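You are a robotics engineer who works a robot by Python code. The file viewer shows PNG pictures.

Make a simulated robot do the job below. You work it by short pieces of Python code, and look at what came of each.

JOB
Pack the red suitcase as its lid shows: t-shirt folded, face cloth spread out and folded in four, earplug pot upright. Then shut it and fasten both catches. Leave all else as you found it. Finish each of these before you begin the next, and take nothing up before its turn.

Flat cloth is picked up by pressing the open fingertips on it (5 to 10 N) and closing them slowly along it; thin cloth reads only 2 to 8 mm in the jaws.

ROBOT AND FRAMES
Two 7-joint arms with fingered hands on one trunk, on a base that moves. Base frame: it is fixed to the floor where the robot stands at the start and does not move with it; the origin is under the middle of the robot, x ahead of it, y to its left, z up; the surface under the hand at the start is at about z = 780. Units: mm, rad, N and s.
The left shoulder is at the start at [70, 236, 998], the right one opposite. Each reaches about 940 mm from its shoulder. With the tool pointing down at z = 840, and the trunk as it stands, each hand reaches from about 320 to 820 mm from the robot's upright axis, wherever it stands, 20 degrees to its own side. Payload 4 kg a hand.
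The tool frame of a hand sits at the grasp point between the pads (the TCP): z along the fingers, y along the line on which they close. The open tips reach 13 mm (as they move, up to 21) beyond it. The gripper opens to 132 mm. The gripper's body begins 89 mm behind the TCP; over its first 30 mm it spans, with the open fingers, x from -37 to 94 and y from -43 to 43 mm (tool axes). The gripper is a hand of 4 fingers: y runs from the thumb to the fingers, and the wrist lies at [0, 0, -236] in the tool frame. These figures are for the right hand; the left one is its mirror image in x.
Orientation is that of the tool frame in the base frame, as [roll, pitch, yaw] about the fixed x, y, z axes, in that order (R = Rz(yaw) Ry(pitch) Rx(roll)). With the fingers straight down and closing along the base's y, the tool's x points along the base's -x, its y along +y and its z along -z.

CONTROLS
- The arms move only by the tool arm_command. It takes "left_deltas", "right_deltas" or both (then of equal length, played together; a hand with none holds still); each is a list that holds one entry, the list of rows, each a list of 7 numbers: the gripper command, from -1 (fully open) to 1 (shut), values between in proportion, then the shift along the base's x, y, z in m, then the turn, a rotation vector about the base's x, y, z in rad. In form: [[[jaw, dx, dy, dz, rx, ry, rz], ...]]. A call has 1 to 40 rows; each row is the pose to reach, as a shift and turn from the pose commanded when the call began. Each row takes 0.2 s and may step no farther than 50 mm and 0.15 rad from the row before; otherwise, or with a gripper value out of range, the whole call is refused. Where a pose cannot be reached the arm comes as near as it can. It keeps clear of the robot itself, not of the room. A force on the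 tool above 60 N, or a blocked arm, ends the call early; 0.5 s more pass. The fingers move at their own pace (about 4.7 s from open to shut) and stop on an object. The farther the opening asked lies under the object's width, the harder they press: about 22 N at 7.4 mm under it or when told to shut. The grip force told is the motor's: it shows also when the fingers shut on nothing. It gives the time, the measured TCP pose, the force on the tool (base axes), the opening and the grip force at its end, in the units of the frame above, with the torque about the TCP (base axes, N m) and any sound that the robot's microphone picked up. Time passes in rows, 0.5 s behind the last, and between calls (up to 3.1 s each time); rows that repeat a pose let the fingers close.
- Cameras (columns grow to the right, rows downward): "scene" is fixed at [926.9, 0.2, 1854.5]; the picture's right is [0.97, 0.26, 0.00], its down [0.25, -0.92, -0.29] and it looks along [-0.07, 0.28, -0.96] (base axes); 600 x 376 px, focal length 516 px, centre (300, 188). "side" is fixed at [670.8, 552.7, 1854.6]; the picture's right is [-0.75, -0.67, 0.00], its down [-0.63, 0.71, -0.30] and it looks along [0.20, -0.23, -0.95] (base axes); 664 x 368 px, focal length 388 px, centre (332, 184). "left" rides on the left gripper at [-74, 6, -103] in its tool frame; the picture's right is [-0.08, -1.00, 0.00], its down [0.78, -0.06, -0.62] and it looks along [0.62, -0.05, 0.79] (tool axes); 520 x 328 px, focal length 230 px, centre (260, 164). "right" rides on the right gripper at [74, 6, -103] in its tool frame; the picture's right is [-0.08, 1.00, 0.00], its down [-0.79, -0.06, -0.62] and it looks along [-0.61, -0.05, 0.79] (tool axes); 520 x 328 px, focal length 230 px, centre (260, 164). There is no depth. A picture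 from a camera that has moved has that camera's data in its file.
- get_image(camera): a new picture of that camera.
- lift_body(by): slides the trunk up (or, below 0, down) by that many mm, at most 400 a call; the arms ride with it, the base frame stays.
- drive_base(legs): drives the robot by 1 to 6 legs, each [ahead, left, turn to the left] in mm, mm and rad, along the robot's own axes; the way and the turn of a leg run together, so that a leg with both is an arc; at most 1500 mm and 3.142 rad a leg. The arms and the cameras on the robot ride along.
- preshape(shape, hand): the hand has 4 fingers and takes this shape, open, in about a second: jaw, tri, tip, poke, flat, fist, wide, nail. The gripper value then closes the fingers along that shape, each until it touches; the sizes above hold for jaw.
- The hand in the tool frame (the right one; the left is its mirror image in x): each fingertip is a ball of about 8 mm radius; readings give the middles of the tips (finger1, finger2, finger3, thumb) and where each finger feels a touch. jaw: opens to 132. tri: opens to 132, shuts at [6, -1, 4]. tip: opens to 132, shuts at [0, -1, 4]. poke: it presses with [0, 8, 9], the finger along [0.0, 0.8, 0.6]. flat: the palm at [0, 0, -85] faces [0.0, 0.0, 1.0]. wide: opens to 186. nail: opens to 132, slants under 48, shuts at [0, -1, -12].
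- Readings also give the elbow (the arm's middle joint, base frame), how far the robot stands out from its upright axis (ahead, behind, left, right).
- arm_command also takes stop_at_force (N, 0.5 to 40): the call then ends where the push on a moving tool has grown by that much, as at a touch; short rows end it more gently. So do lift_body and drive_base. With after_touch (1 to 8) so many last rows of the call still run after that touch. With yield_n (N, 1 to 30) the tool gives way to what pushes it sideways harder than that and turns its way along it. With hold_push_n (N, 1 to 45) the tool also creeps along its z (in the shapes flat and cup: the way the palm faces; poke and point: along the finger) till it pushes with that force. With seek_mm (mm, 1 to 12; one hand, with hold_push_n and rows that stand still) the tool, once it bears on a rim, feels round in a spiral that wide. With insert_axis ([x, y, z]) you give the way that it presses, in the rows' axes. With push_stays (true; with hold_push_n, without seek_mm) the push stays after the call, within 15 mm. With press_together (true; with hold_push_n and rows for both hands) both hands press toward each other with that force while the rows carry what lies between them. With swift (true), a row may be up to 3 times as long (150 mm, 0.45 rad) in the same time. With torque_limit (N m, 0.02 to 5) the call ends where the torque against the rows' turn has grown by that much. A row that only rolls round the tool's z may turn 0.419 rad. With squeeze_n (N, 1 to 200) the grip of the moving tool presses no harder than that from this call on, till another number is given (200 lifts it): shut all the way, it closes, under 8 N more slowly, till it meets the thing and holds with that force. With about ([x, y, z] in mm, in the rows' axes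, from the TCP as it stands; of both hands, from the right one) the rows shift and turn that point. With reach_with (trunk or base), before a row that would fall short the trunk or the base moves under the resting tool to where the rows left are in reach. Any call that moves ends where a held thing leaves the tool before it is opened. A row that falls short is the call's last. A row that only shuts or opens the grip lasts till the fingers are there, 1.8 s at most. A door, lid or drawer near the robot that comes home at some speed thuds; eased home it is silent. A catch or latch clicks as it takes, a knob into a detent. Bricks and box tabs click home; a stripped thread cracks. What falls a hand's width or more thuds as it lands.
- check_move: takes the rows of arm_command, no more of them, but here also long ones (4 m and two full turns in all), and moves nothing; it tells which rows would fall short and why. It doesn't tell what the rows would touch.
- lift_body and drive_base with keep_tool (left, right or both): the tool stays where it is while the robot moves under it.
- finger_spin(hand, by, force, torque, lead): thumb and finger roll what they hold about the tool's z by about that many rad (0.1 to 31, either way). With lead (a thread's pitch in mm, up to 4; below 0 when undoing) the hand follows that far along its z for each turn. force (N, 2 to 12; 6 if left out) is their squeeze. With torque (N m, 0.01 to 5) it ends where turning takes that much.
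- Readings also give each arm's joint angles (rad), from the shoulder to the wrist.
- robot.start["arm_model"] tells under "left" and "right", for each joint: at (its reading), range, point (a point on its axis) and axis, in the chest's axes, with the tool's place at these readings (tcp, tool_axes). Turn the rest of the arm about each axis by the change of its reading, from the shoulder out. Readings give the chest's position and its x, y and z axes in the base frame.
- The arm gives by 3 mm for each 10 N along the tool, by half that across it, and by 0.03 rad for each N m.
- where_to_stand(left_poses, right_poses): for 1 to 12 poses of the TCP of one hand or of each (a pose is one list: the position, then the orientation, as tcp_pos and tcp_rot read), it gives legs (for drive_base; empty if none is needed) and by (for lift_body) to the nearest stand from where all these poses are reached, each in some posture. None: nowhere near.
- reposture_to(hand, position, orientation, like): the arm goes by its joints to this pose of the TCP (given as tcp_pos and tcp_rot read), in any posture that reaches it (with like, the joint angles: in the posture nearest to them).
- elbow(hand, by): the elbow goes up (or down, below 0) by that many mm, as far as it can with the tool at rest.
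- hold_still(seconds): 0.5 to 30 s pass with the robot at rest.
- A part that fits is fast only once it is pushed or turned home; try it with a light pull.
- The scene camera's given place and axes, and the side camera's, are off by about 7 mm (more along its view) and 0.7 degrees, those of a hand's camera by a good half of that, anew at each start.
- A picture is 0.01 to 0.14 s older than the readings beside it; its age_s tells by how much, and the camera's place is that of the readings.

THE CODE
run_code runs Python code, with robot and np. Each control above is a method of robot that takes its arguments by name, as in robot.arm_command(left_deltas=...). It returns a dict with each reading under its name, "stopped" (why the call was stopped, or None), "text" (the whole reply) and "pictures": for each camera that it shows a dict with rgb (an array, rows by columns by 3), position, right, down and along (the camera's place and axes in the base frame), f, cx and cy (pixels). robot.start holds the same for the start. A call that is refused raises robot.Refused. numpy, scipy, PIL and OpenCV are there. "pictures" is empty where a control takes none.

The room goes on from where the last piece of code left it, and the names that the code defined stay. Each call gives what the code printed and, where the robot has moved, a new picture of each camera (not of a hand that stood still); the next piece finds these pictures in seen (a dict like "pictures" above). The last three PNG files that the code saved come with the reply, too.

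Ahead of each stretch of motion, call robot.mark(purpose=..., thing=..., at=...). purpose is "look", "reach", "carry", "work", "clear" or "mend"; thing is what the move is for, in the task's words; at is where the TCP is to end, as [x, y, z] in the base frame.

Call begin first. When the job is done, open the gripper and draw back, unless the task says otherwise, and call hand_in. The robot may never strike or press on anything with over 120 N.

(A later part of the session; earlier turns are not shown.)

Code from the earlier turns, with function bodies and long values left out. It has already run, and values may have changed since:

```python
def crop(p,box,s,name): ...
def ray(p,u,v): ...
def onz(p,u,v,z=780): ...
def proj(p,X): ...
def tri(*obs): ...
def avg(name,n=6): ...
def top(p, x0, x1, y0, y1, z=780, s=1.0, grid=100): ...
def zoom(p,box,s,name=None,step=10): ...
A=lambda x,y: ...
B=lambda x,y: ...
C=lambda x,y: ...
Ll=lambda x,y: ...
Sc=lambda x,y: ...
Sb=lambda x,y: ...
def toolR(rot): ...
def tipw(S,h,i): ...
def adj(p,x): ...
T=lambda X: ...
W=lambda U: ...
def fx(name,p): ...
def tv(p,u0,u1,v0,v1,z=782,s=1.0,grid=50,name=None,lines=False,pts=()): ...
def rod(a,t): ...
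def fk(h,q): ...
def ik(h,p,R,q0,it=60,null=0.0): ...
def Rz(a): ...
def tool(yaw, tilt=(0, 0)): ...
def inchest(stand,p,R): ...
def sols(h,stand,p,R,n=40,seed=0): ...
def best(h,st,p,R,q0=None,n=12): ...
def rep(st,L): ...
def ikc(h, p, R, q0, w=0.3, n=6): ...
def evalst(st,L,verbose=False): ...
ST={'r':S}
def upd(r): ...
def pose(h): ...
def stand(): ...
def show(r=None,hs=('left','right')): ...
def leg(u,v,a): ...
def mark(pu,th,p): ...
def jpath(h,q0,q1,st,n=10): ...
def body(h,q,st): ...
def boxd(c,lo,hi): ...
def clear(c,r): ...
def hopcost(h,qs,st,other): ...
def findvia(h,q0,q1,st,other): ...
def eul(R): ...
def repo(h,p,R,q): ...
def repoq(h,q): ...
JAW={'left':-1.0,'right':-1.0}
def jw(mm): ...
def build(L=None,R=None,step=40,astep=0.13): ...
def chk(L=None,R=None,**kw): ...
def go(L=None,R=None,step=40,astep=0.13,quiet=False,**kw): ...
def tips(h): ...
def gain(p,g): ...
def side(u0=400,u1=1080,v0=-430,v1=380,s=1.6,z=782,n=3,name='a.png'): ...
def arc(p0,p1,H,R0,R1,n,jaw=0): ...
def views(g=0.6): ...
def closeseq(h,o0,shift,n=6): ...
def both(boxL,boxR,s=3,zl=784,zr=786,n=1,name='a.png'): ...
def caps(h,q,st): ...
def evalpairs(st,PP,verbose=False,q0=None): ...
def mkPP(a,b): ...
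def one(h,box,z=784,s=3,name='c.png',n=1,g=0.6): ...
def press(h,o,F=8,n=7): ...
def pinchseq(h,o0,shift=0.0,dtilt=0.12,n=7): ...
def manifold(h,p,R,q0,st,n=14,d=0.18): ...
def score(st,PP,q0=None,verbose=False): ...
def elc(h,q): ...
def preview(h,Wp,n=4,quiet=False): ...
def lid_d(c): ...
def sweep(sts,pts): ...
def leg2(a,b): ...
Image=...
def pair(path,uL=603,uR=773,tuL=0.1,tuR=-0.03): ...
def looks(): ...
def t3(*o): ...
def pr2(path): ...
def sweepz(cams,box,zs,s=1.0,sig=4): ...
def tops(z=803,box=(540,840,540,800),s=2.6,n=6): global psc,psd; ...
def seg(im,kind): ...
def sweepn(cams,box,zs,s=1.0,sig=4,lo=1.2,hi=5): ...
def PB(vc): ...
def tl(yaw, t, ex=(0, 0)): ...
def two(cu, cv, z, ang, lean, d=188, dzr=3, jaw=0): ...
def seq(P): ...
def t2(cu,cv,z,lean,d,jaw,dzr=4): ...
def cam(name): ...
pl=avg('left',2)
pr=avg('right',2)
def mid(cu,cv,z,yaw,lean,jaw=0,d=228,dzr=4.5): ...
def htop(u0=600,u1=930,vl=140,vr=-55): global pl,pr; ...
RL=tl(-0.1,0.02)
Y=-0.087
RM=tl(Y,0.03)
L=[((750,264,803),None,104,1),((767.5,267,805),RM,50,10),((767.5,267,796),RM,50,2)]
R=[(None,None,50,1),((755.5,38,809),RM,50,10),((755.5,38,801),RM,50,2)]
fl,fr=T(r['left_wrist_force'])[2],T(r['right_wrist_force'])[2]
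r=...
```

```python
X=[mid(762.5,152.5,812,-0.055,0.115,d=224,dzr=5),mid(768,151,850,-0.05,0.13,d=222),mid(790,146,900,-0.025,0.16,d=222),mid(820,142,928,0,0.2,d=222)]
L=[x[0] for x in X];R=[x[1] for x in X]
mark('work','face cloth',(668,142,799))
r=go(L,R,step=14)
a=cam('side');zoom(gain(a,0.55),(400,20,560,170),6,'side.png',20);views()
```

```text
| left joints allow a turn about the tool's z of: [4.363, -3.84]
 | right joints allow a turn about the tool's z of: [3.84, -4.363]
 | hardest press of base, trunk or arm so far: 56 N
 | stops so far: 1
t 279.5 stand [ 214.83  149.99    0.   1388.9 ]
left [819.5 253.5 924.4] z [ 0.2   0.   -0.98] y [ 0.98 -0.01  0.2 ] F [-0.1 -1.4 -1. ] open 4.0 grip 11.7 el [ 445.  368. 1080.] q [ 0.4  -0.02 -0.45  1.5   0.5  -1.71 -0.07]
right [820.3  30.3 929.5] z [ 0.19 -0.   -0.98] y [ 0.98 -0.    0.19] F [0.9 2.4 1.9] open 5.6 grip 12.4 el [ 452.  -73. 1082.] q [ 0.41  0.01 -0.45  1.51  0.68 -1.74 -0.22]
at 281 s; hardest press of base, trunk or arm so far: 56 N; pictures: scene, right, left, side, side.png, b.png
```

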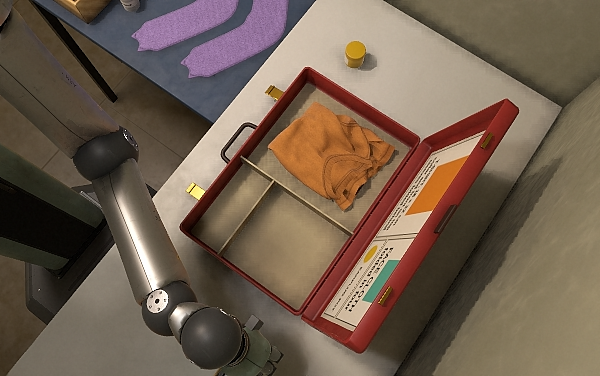

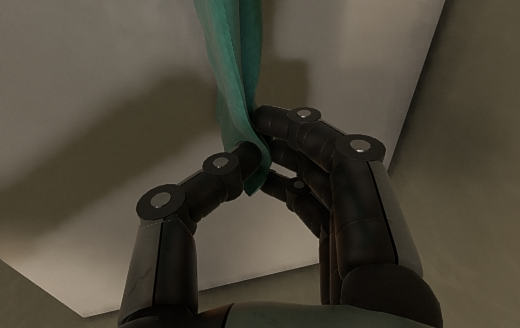

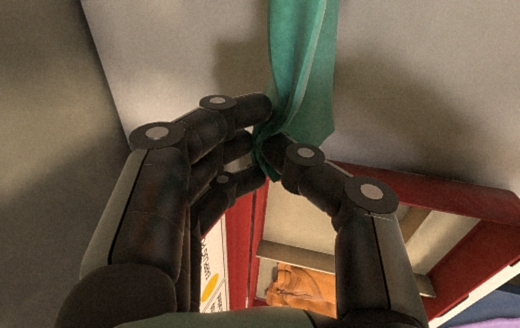

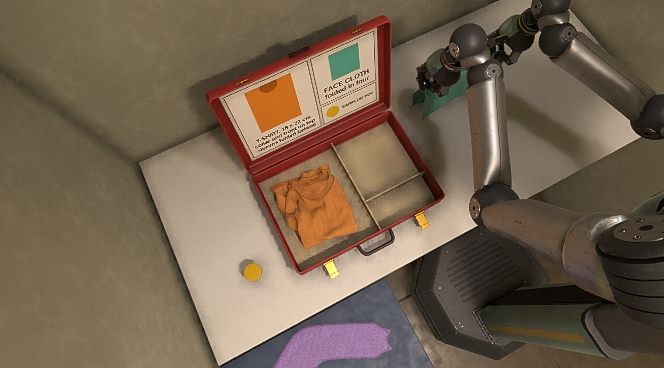

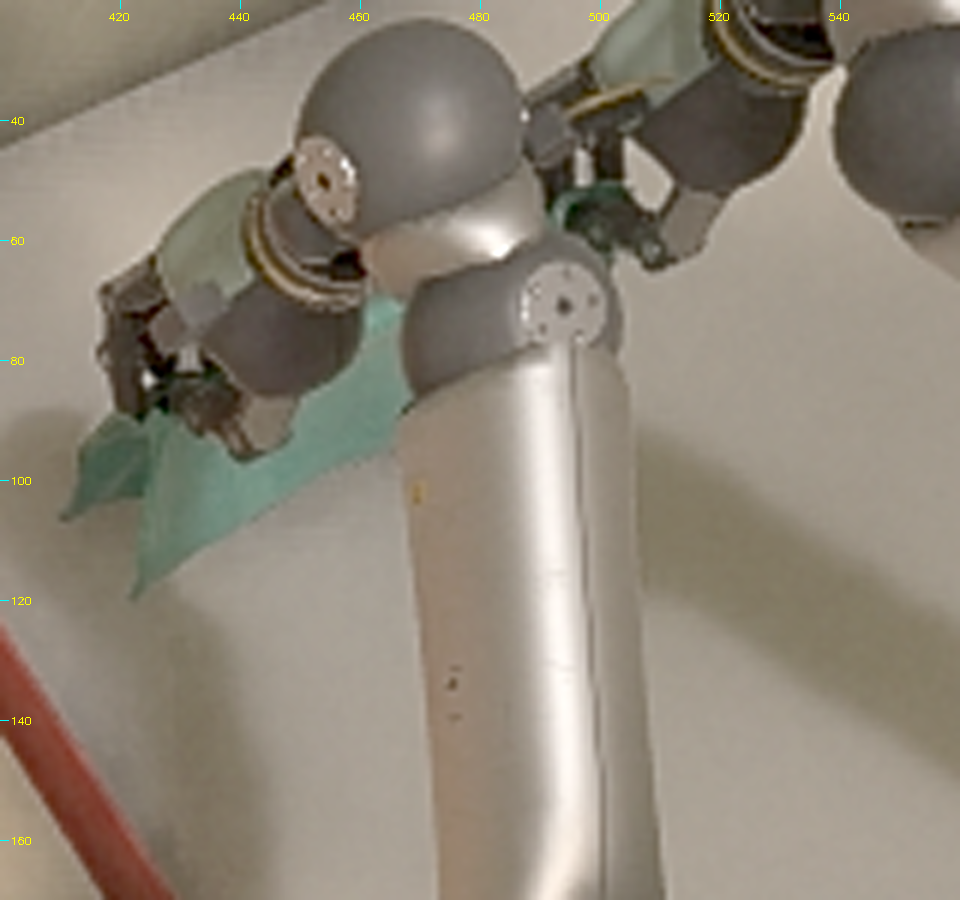

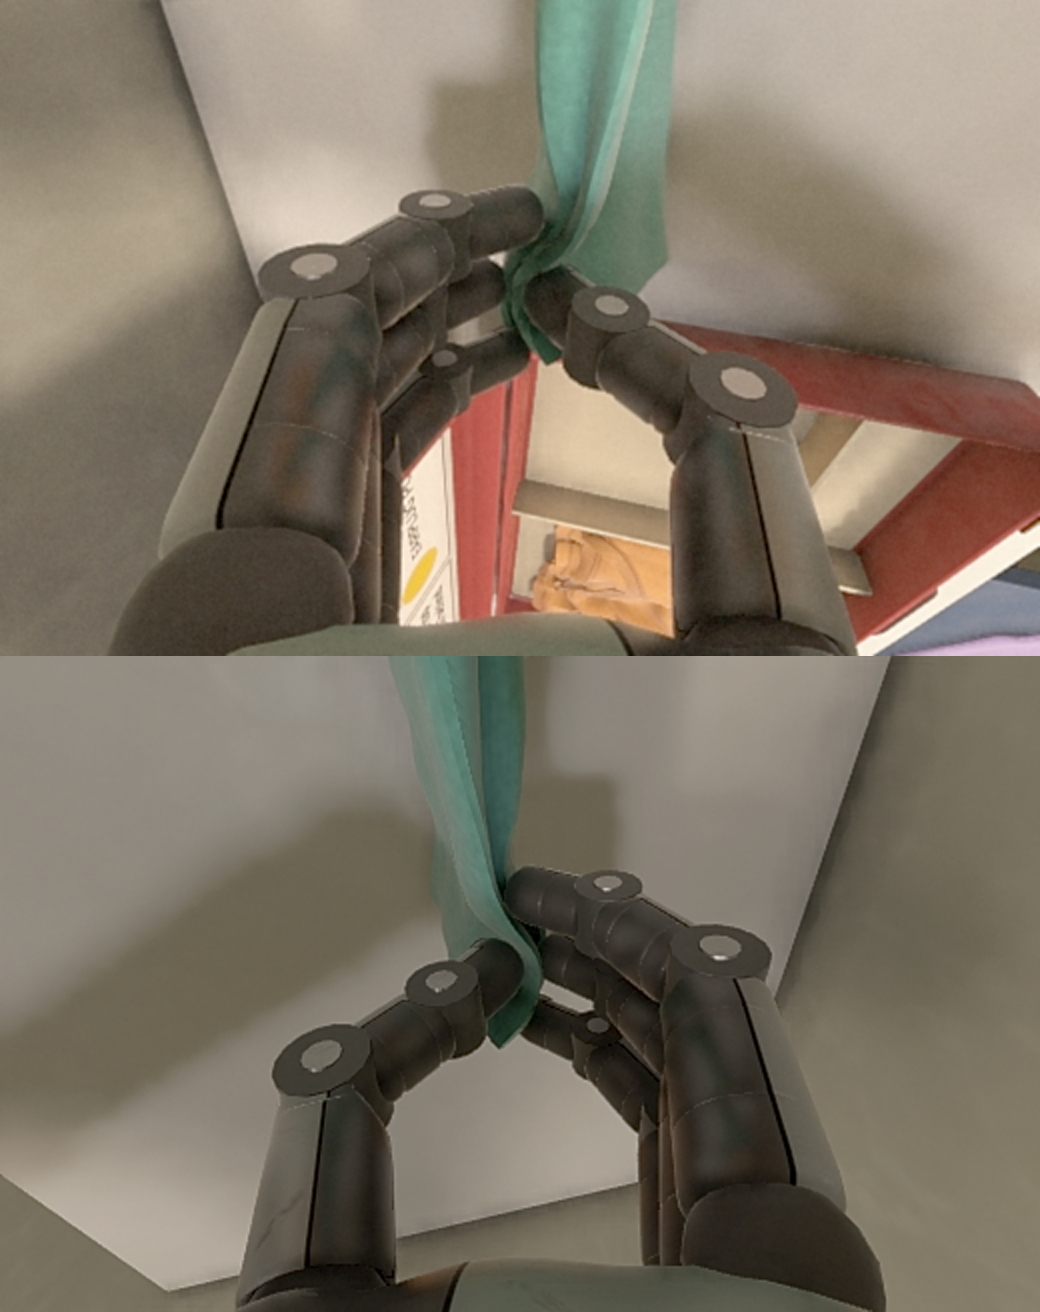

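```python
pl=cam('left');sa=fx('side',cam('side'))
print(t3((pl,333,130),(sa,422,120)),T(onz(sa,411,106,805)))
X2=[mid(790,142,906,0,0.16,d=222),mid(745,142,882,0,0.18,d=222),mid(700,142,840,0,0.22,d=222),mid(675,142,812,0,0.27,d=223),mid(664,142,800,0,0.3,d=224)]
L2=[x[0] for x in X2];R2=[x[1] for x in X2]
r=go(L2,R2,step=18)
views();side(600,860,-30,320,s=3.5,z=786)
```

```text
(array([771., 282., 837.]), [0.4, 0.4]) [836.74 271.8  805.  ]
 | left joints allow a turn about the tool's z of: [6.109, -0.873]
 | right joints allow a turn about the tool's z of: [0.524, -5.934]
 | hardest press of base, trunk or arm so far: 56 N
 | stops so far: 1
t 283.9 stand [ 214.83  149.99    0.   1389.4 ]
left [664.2 254.3 799.8] z [ 0.29 -0.   -0.96] y [0.96 0.01 0.29] F [ 0.2 -2.  -0.9] open 3.4 grip 11.8 el [ 277.  406. 1041.] q [-0.1   0.1  -0.56  1.75  0.56 -1.32  0.01]
right [663.8  30.5 805.1] z [ 0.3  -0.   -0.95] y [0.95 0.   0.3 ] F [0.7 2.6 2.6] open 4.3 grip 11.9 el [ 264.  -78. 1041.] q [-0.14  0.03 -0.47  1.78  0.72 -1.29 -0.27]
at 284 s; hardest press of base, trunk or arm so far: 56 N; pictures: scene, right, left, side, b.png, a.png
```

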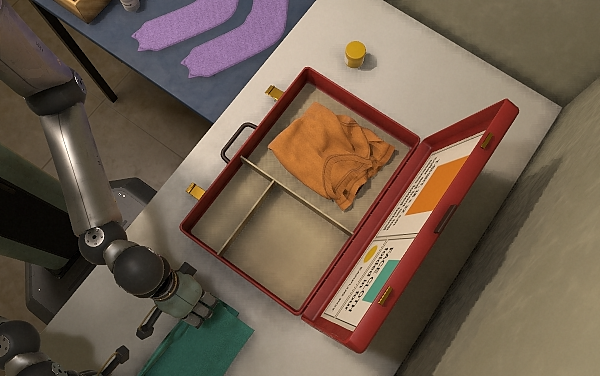

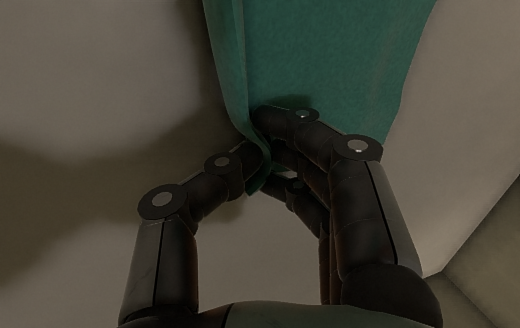

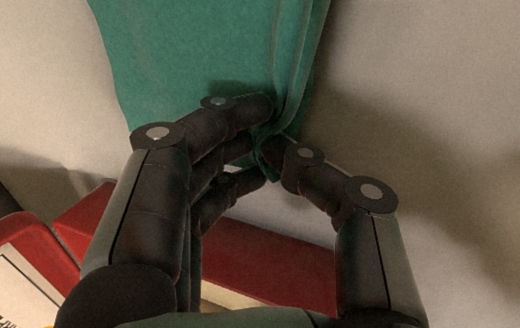

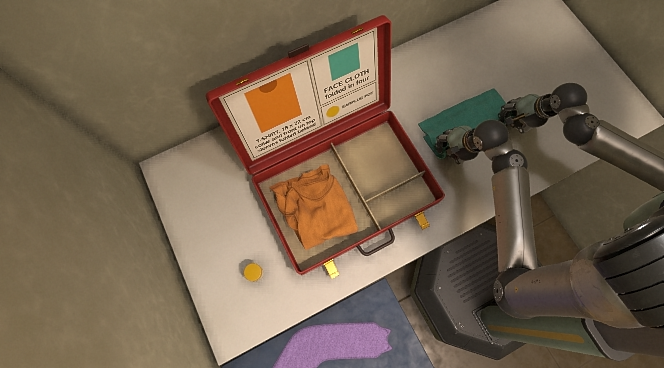

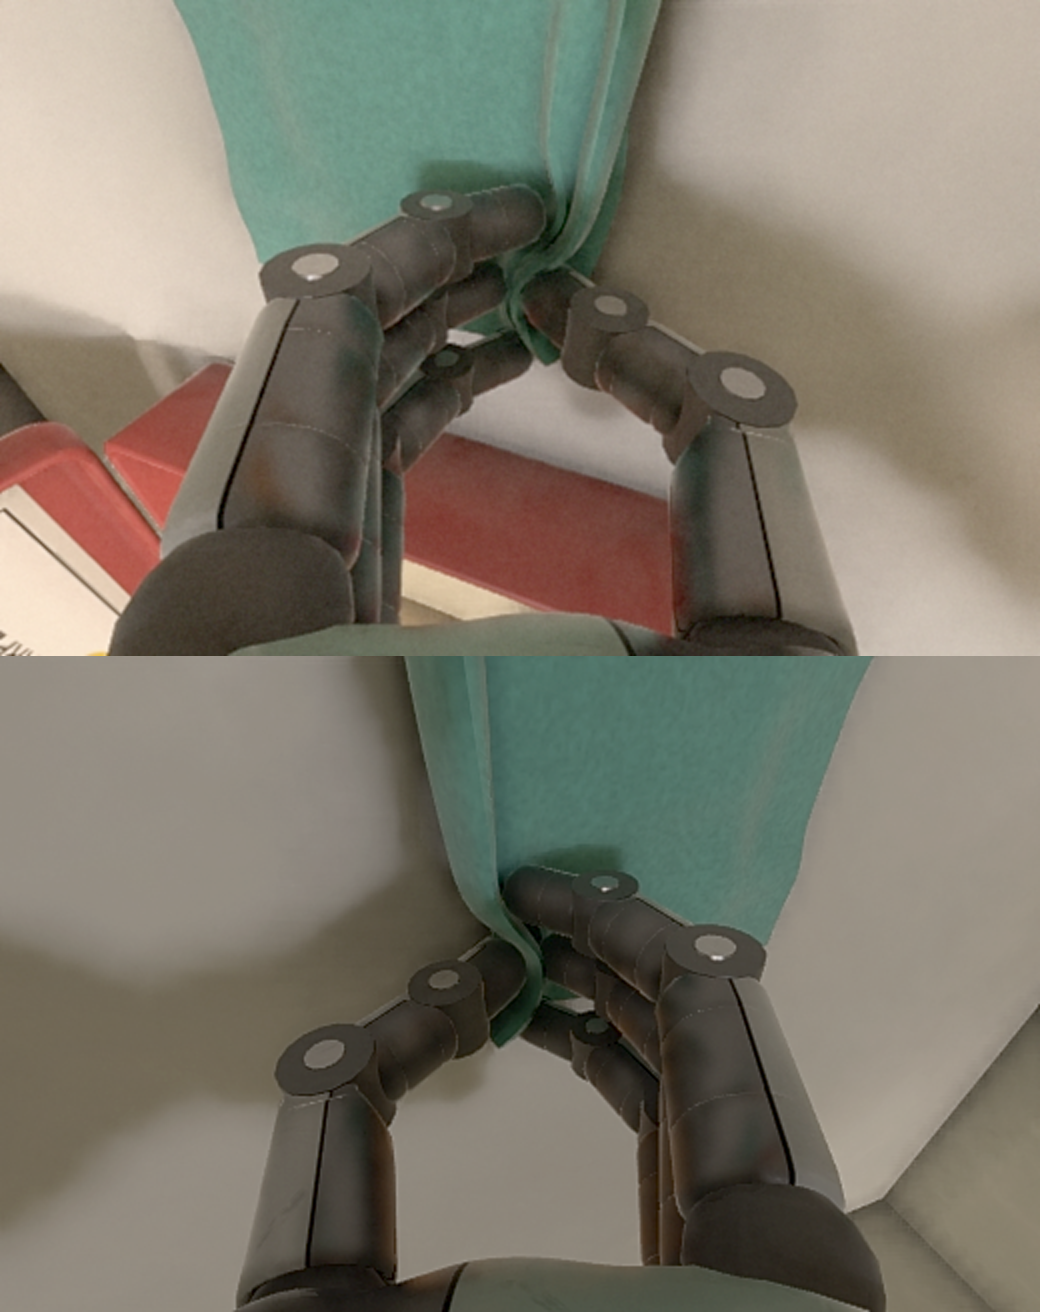

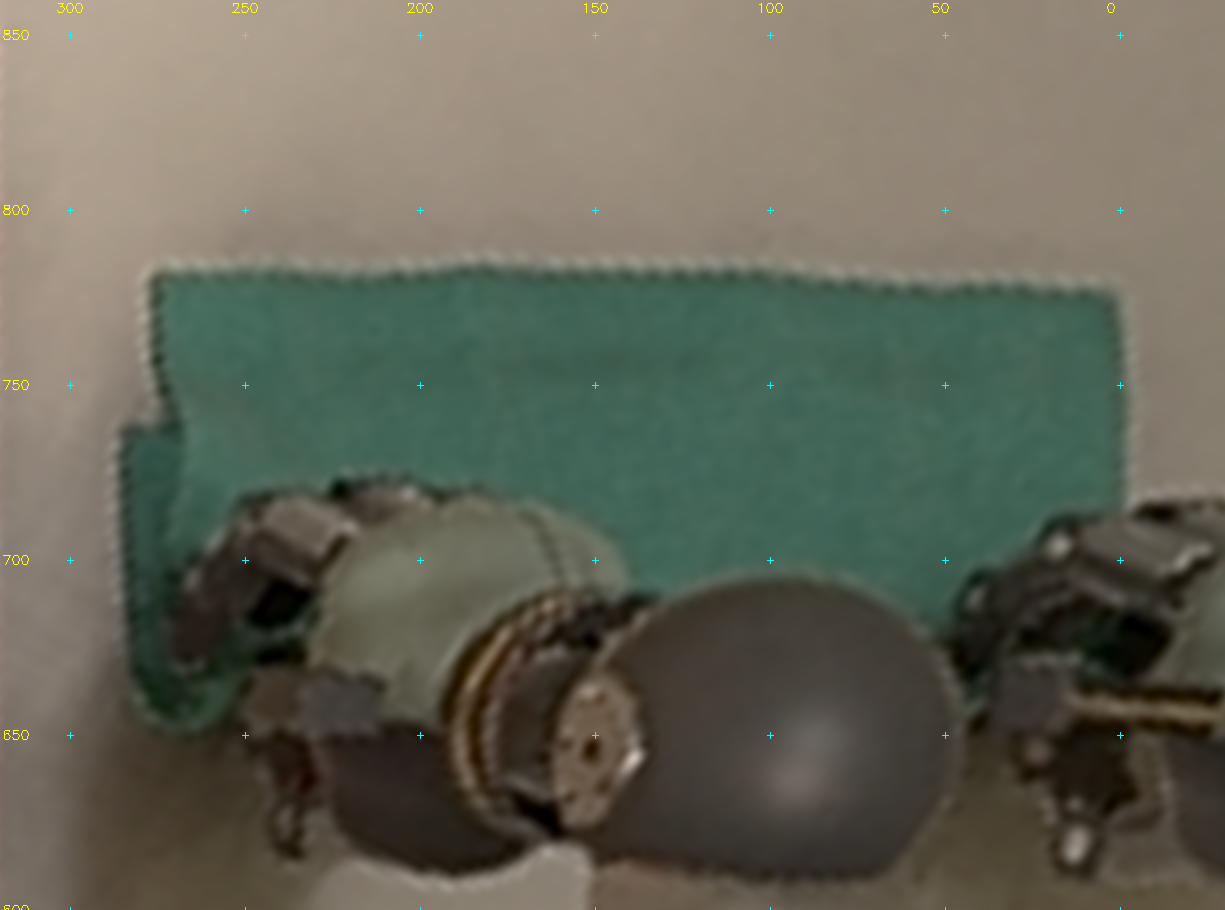

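```python
tops(z=786,box=(620,810,130,320),s=3.5,n=6)
pl=avg('left',5);zoom(gain(pl,0.55),(200,0,380,200),5,'b.png',20)
```

```text
at 284 s; hardest press of base, trunk or arm so far: 56 N; pictures: a.png, b.png
```

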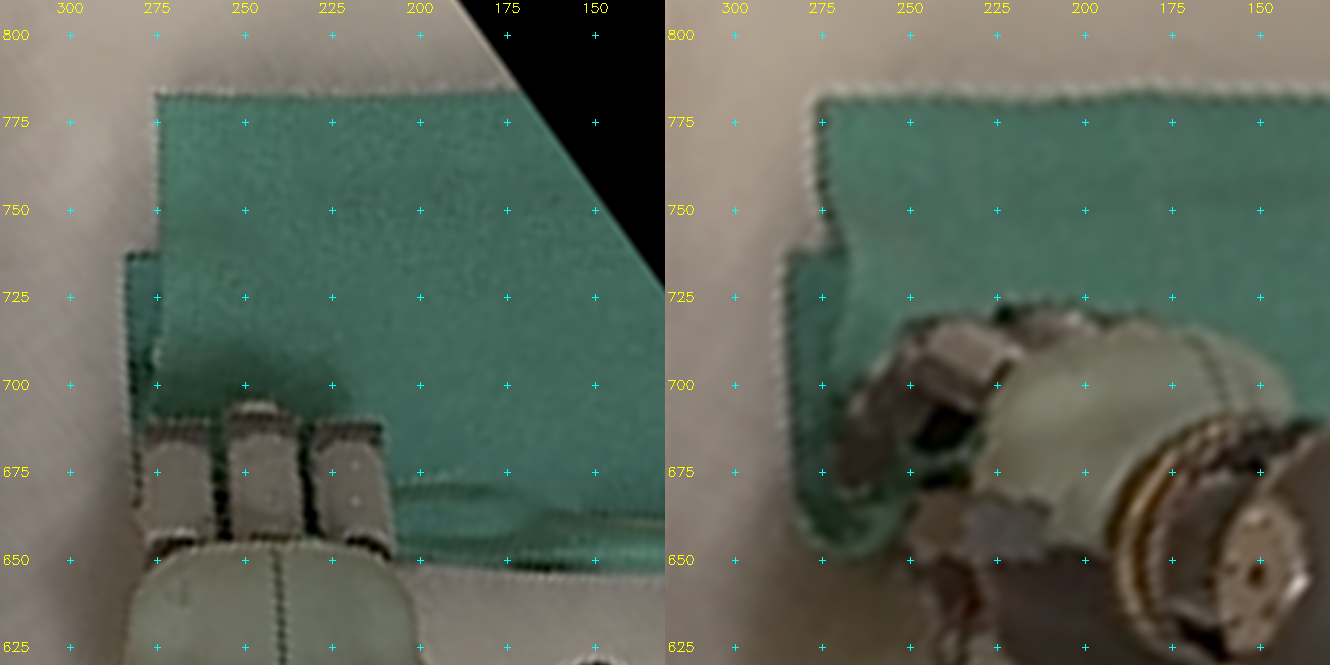

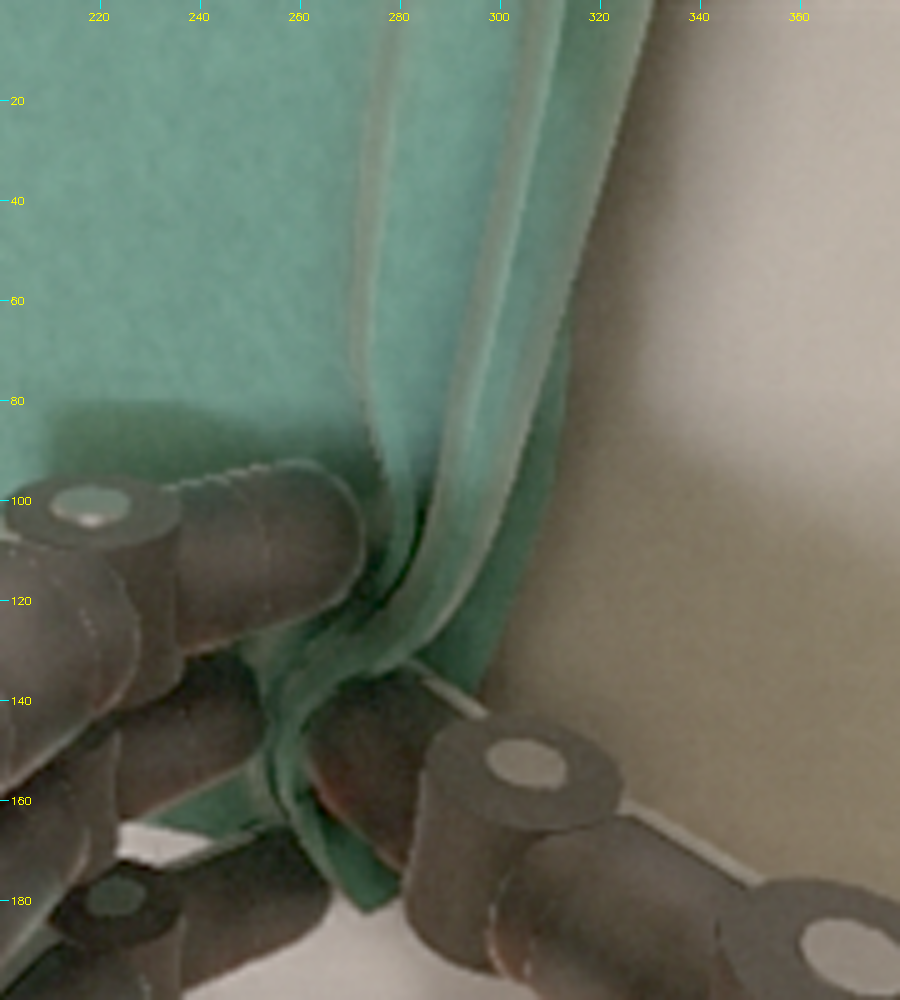

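```python
X=[mid(690,142,850,0,0.38,d=224),mid(740,142,905,0,0.5,d=224),mid(800,142,928,0,0.58,d=224)]
L=[x[0] for x in X];R=[x[1] for x in X]
print(preview('left',L),preview('right',R));c=chk(L,R,step=20)
if 'every row' in c['text']:
    mark('mend','face cloth',(800,142,928))
    r=go(L,R,step=20)
    views();sa=fx('side',cam('side'));zoom(gain(sa,0.55),(400,20,560,170),6,'side.png',20);sb=fx('scene',cam('scene'));zoom(gain(sb,0.55),(170,280,310,376),6,'scene.png',20)
```

```text
left [690. 254. 850.] True [-0.03  0.16 -0.62  1.84  0.62 -1.38  0.02] el [ 298.  422. 1044.] chest [  83.  272. -345.]
left [740. 254. 905.] True [ 0.08  0.19 -0.66  1.88  0.65 -1.39  0.04] el [ 335.  433. 1049.] chest [ 120.  283. -340.]
left [800. 254. 928.] True [ 0.16  0.11 -0.56  1.78  0.57 -1.33  0.  ] el [ 364.  406. 1052.] chest [ 149.  256. -337.]
right [690.  30. 854.] True [-0.05  0.1  -0.57  1.85  0.82 -1.37 -0.25] el [ 292. -105. 1041.] chest [  77. -255. -348.]
right [740.  30. 910.] True [ 0.06  0.14 -0.61  1.88  0.86 -1.39 -0.24] el [ 331. -117. 1045.] chest [ 116. -267. -344.]
right [800.  30. 932.] True [ 0.13  0.04 -0.49  1.79  0.75 -1.31 -0.27] el [ 357.  -84. 1049.] chest [ 142. -234. -340.]
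254 235
rows 11
every row is in reach
left fingertips at the last pose, as now bent (base frame): [[836.0, -68.0, 927.0], [852.0, -49.0, 931.0], [851.0, -24.0, 928.0], [834.0, -42.0, 923.0]]
right fingertips at the last pose, as now bent (base frame): [[773.0, -234.0, 931.0], [772.0, -258.0, 934.0], [756.0, -277.0, 932.0], [754.0, -252.0, 927.0]]
 | left joints allow a turn about the tool's z of: [6.109, -0.873]
 | right joints allow a turn about the tool's z of: [0.524, -6.109]
 | hardest press of base, trunk or arm so far: 56 N
 | stops so far: 1
t 287.4 stand [ 214.83  149.99    0.   1389.1 ]
left [799.9 254.3 927.5] z [ 0.55 -0.   -0.83] y [0.83 0.   0.55] F [-0.4 -3.1 -1.3] open 3.1 grip 12.4 el [ 365.  411. 1051.] q [ 0.15  0.12 -0.59  1.8   0.62 -1.32 -0.02]
right [799.9  30.2 932.2] z [ 0.55  0.   -0.84] y [ 0.84 -0.    0.55] F [0.4 2.8 1.4] open 2.2 grip 12.5 el [ 355.  -85. 1048.] q [ 0.12  0.05 -0.49  1.81  0.73 -1.32 -0.25]
at 289 s; hardest press of base, trunk or arm so far: 56 N; pictures: scene, right, left, side, b.png, side.png, scene.png
```

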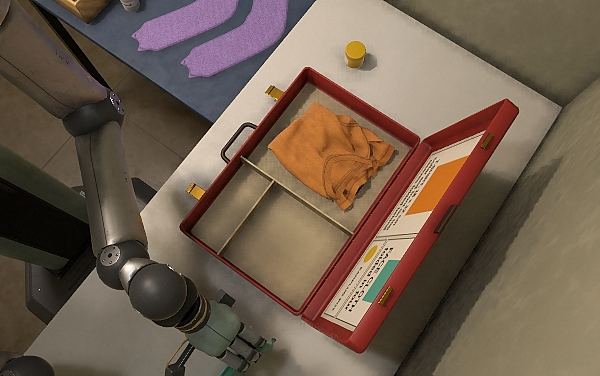

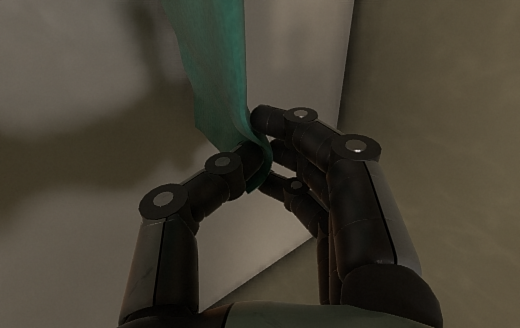

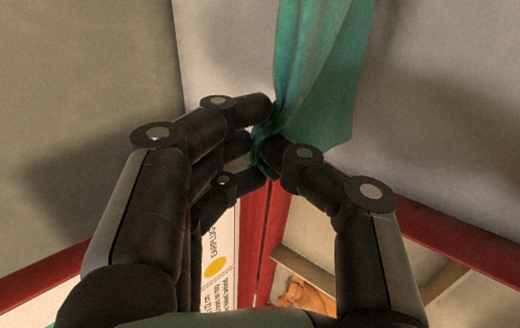

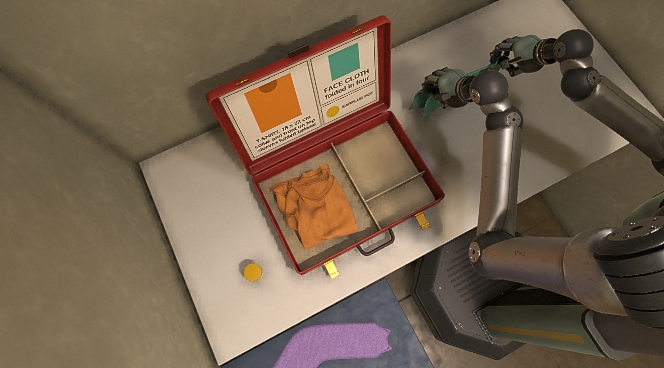

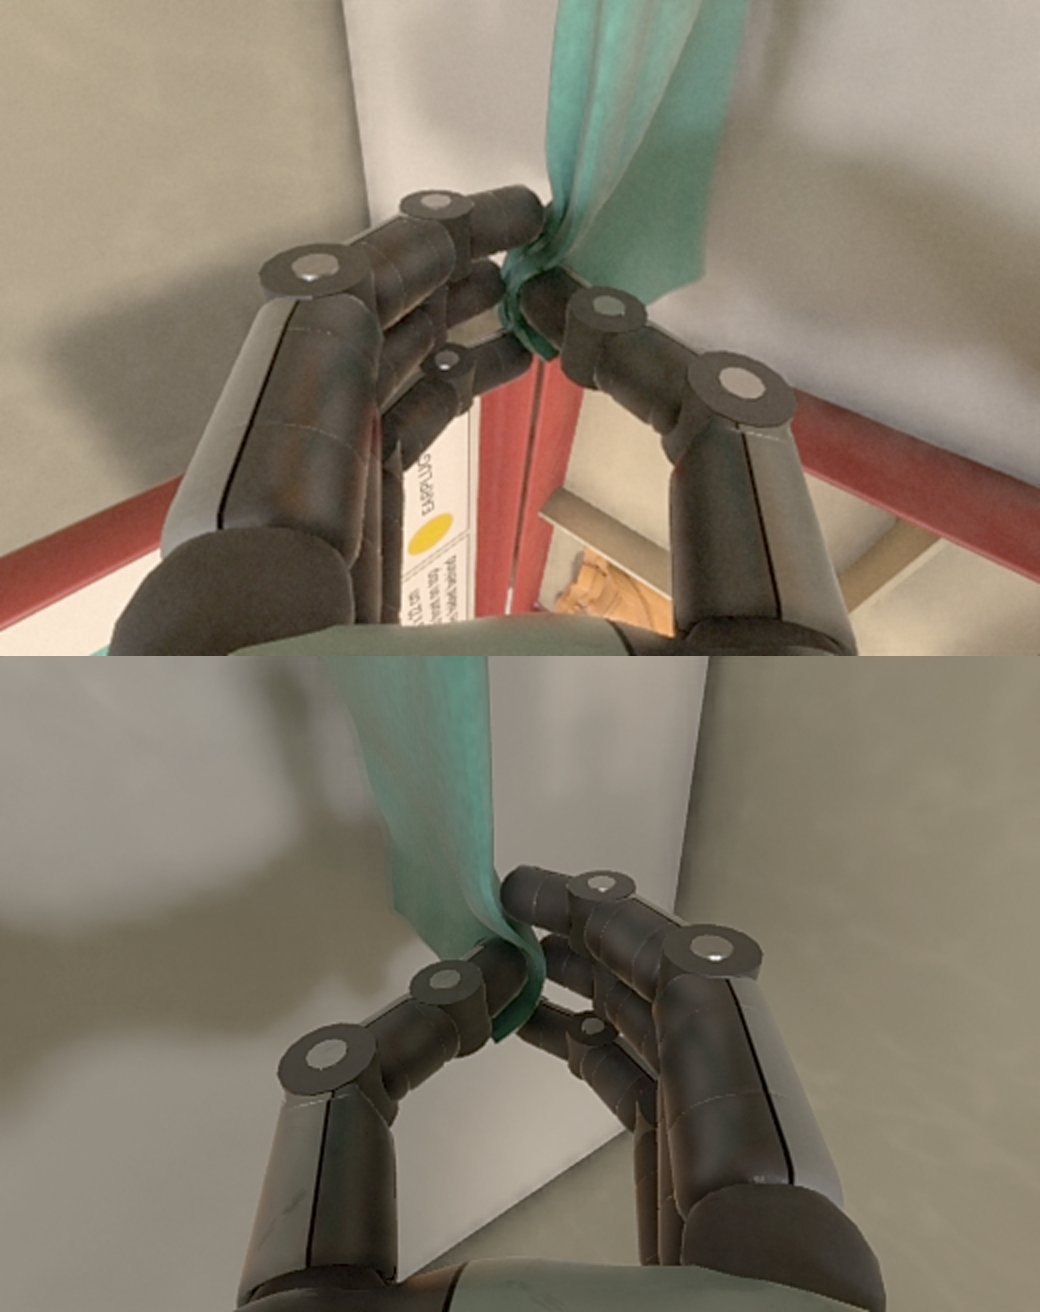

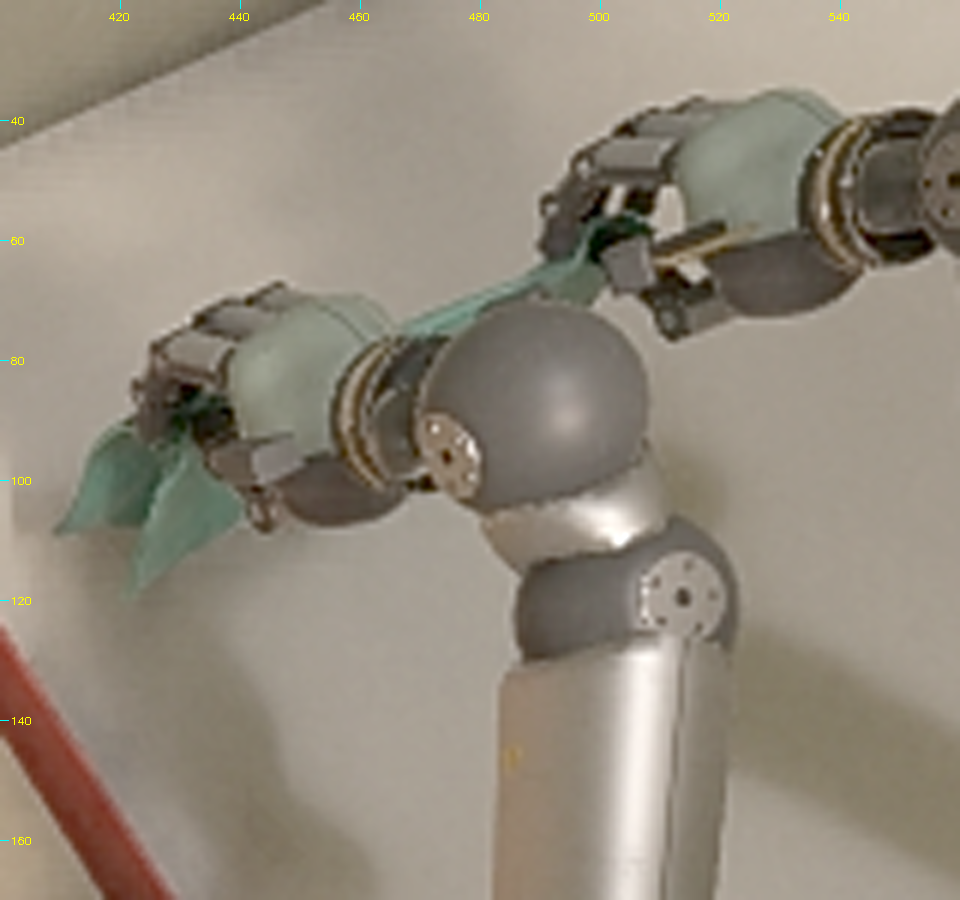

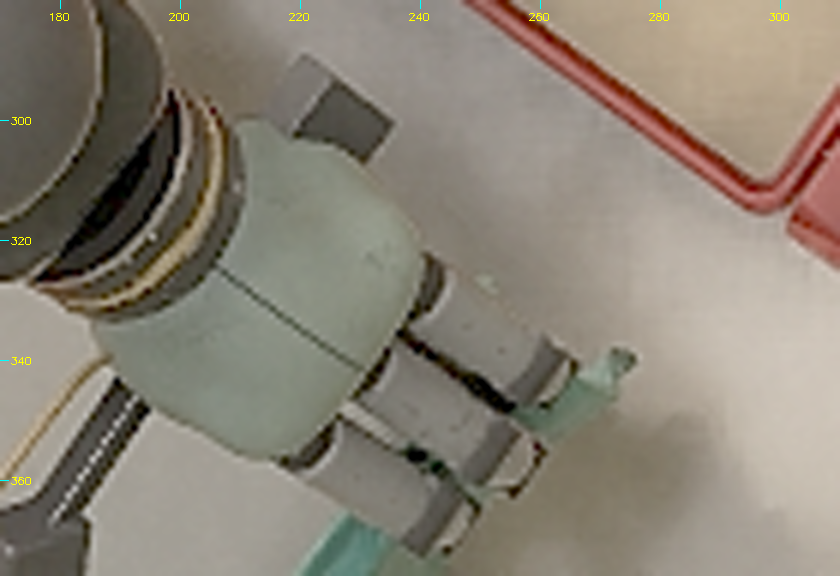

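```python
pl=cam('left');pr=cam('right');sa=fx('side',cam('side'));sb=fx('scene',cam('scene'))
print('nearL',t3((sa,422,119),(sb,251,326)),t3((sa,422,119),(pl,352,138)))
print('farL',t3((sa,409,108),(sb,275,339)))
zoom(gain(pl,0.55),(240,0,400,200),4,'b.png',20);zoom(gain(pr,0.5),(140,0,300,200),4,'c.png',20)
zoom(gain(sa,0.5),(400,70,460,130),14,'side.png',10)
```

```text
nearL (array([775., 279., 833.]), [0.8, 0.8]) (array([772., 279., 836.]), [1.9, 1.9])
farL (array([827., 287., 821.]), [0.7, 0.7])
at 289 s; hardest press of base, trunk or arm so far: 56 N; pictures: b.png, c.png, side.png
```

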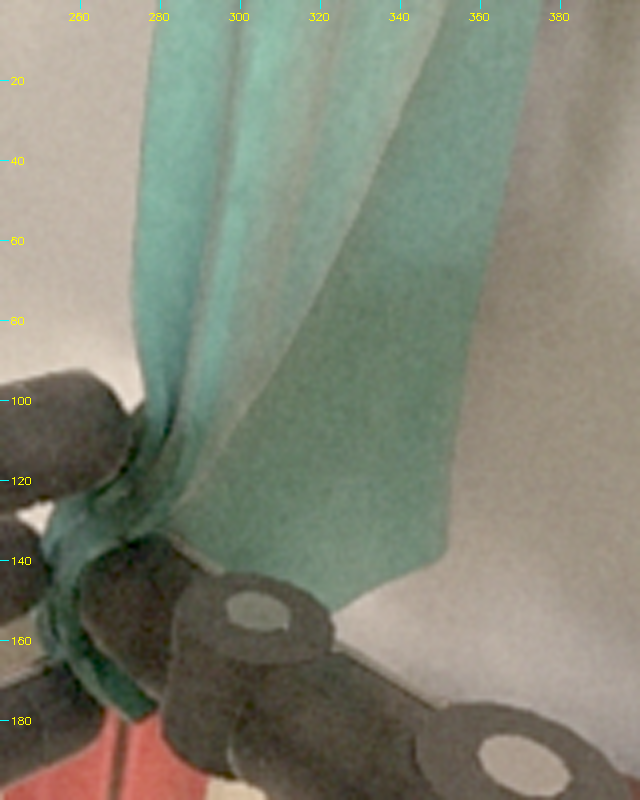

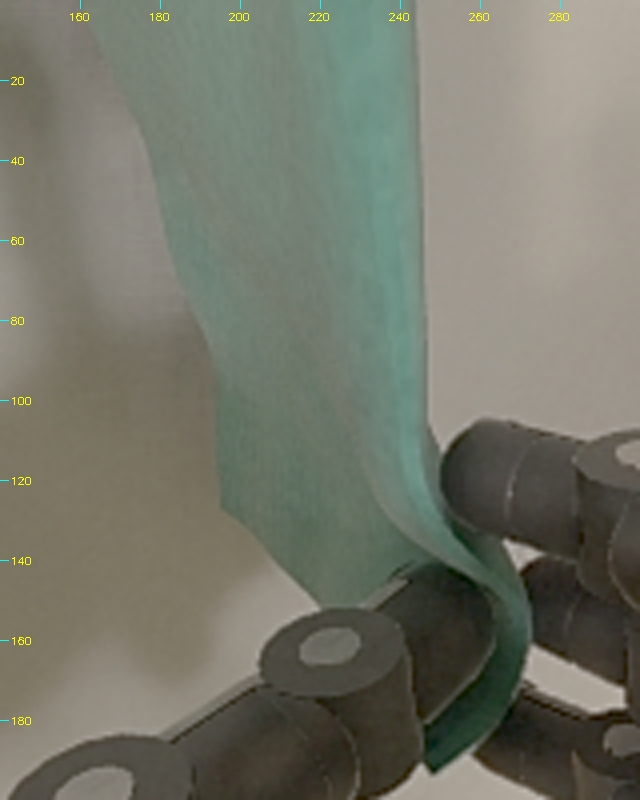

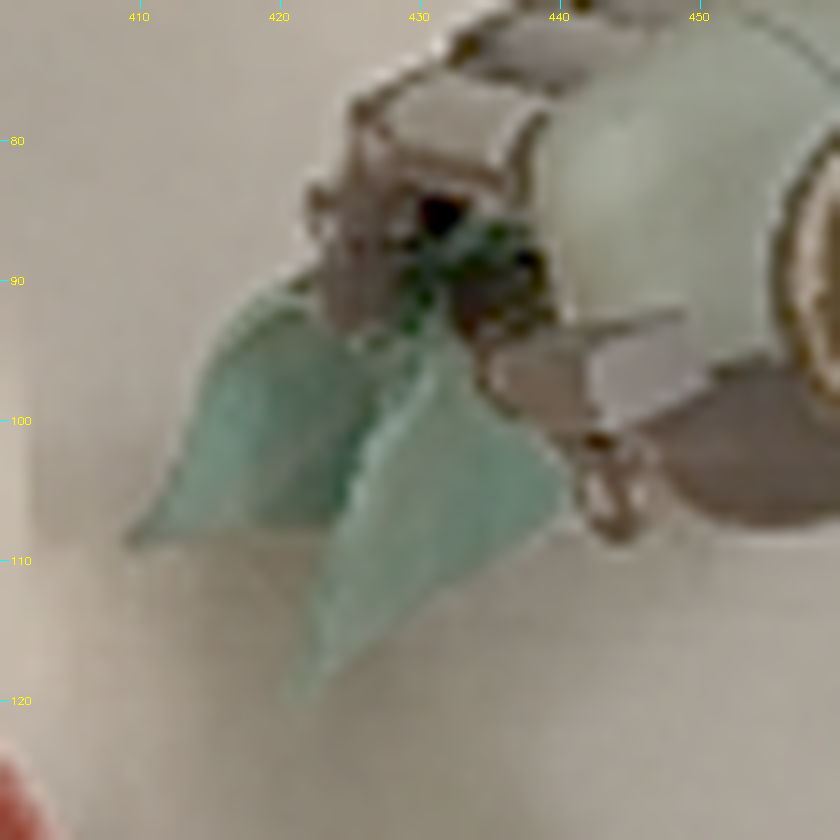

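```python
import inspect
print(pose('left'), pose('right'), JAW)
```

```text
(array([799.9 , 254.28, 927.5 ]), array([[ 0.  ,  0.83,  0.55],
       [ 1.  ,  0.  , -0.  ],
       [-0.  ,  0.55, -0.83]])) (array([799.93,  30.23, 932.2 ]), array([[-0.  ,  0.84,  0.55],
       [ 1.  , -0.  ,  0.  ],
       [ 0.  ,  0.55, -0.84]])) {'left': 1.0, 'right': 1.0}
at 289 s; hardest press of base, trunk or arm so far: 56 N; pictures: none, as the robot has not moved
```

```python
psd=fx('side',avg('side',4));psc=fx('scene',avg('scene',4))
Image.fromarray(zoom(gain(psd,0.8),(250,60,664,368),3,None,1000)).save('a.png')
views()
Image.fromarray(zoom(gain(psc,0.8),(0,130,420,376),3,None,1000)).save('c.png')
```

```text
at 289 s; hardest press of base, trunk or arm so far: 56 N; pictures: a.png, b.png, c.png
```

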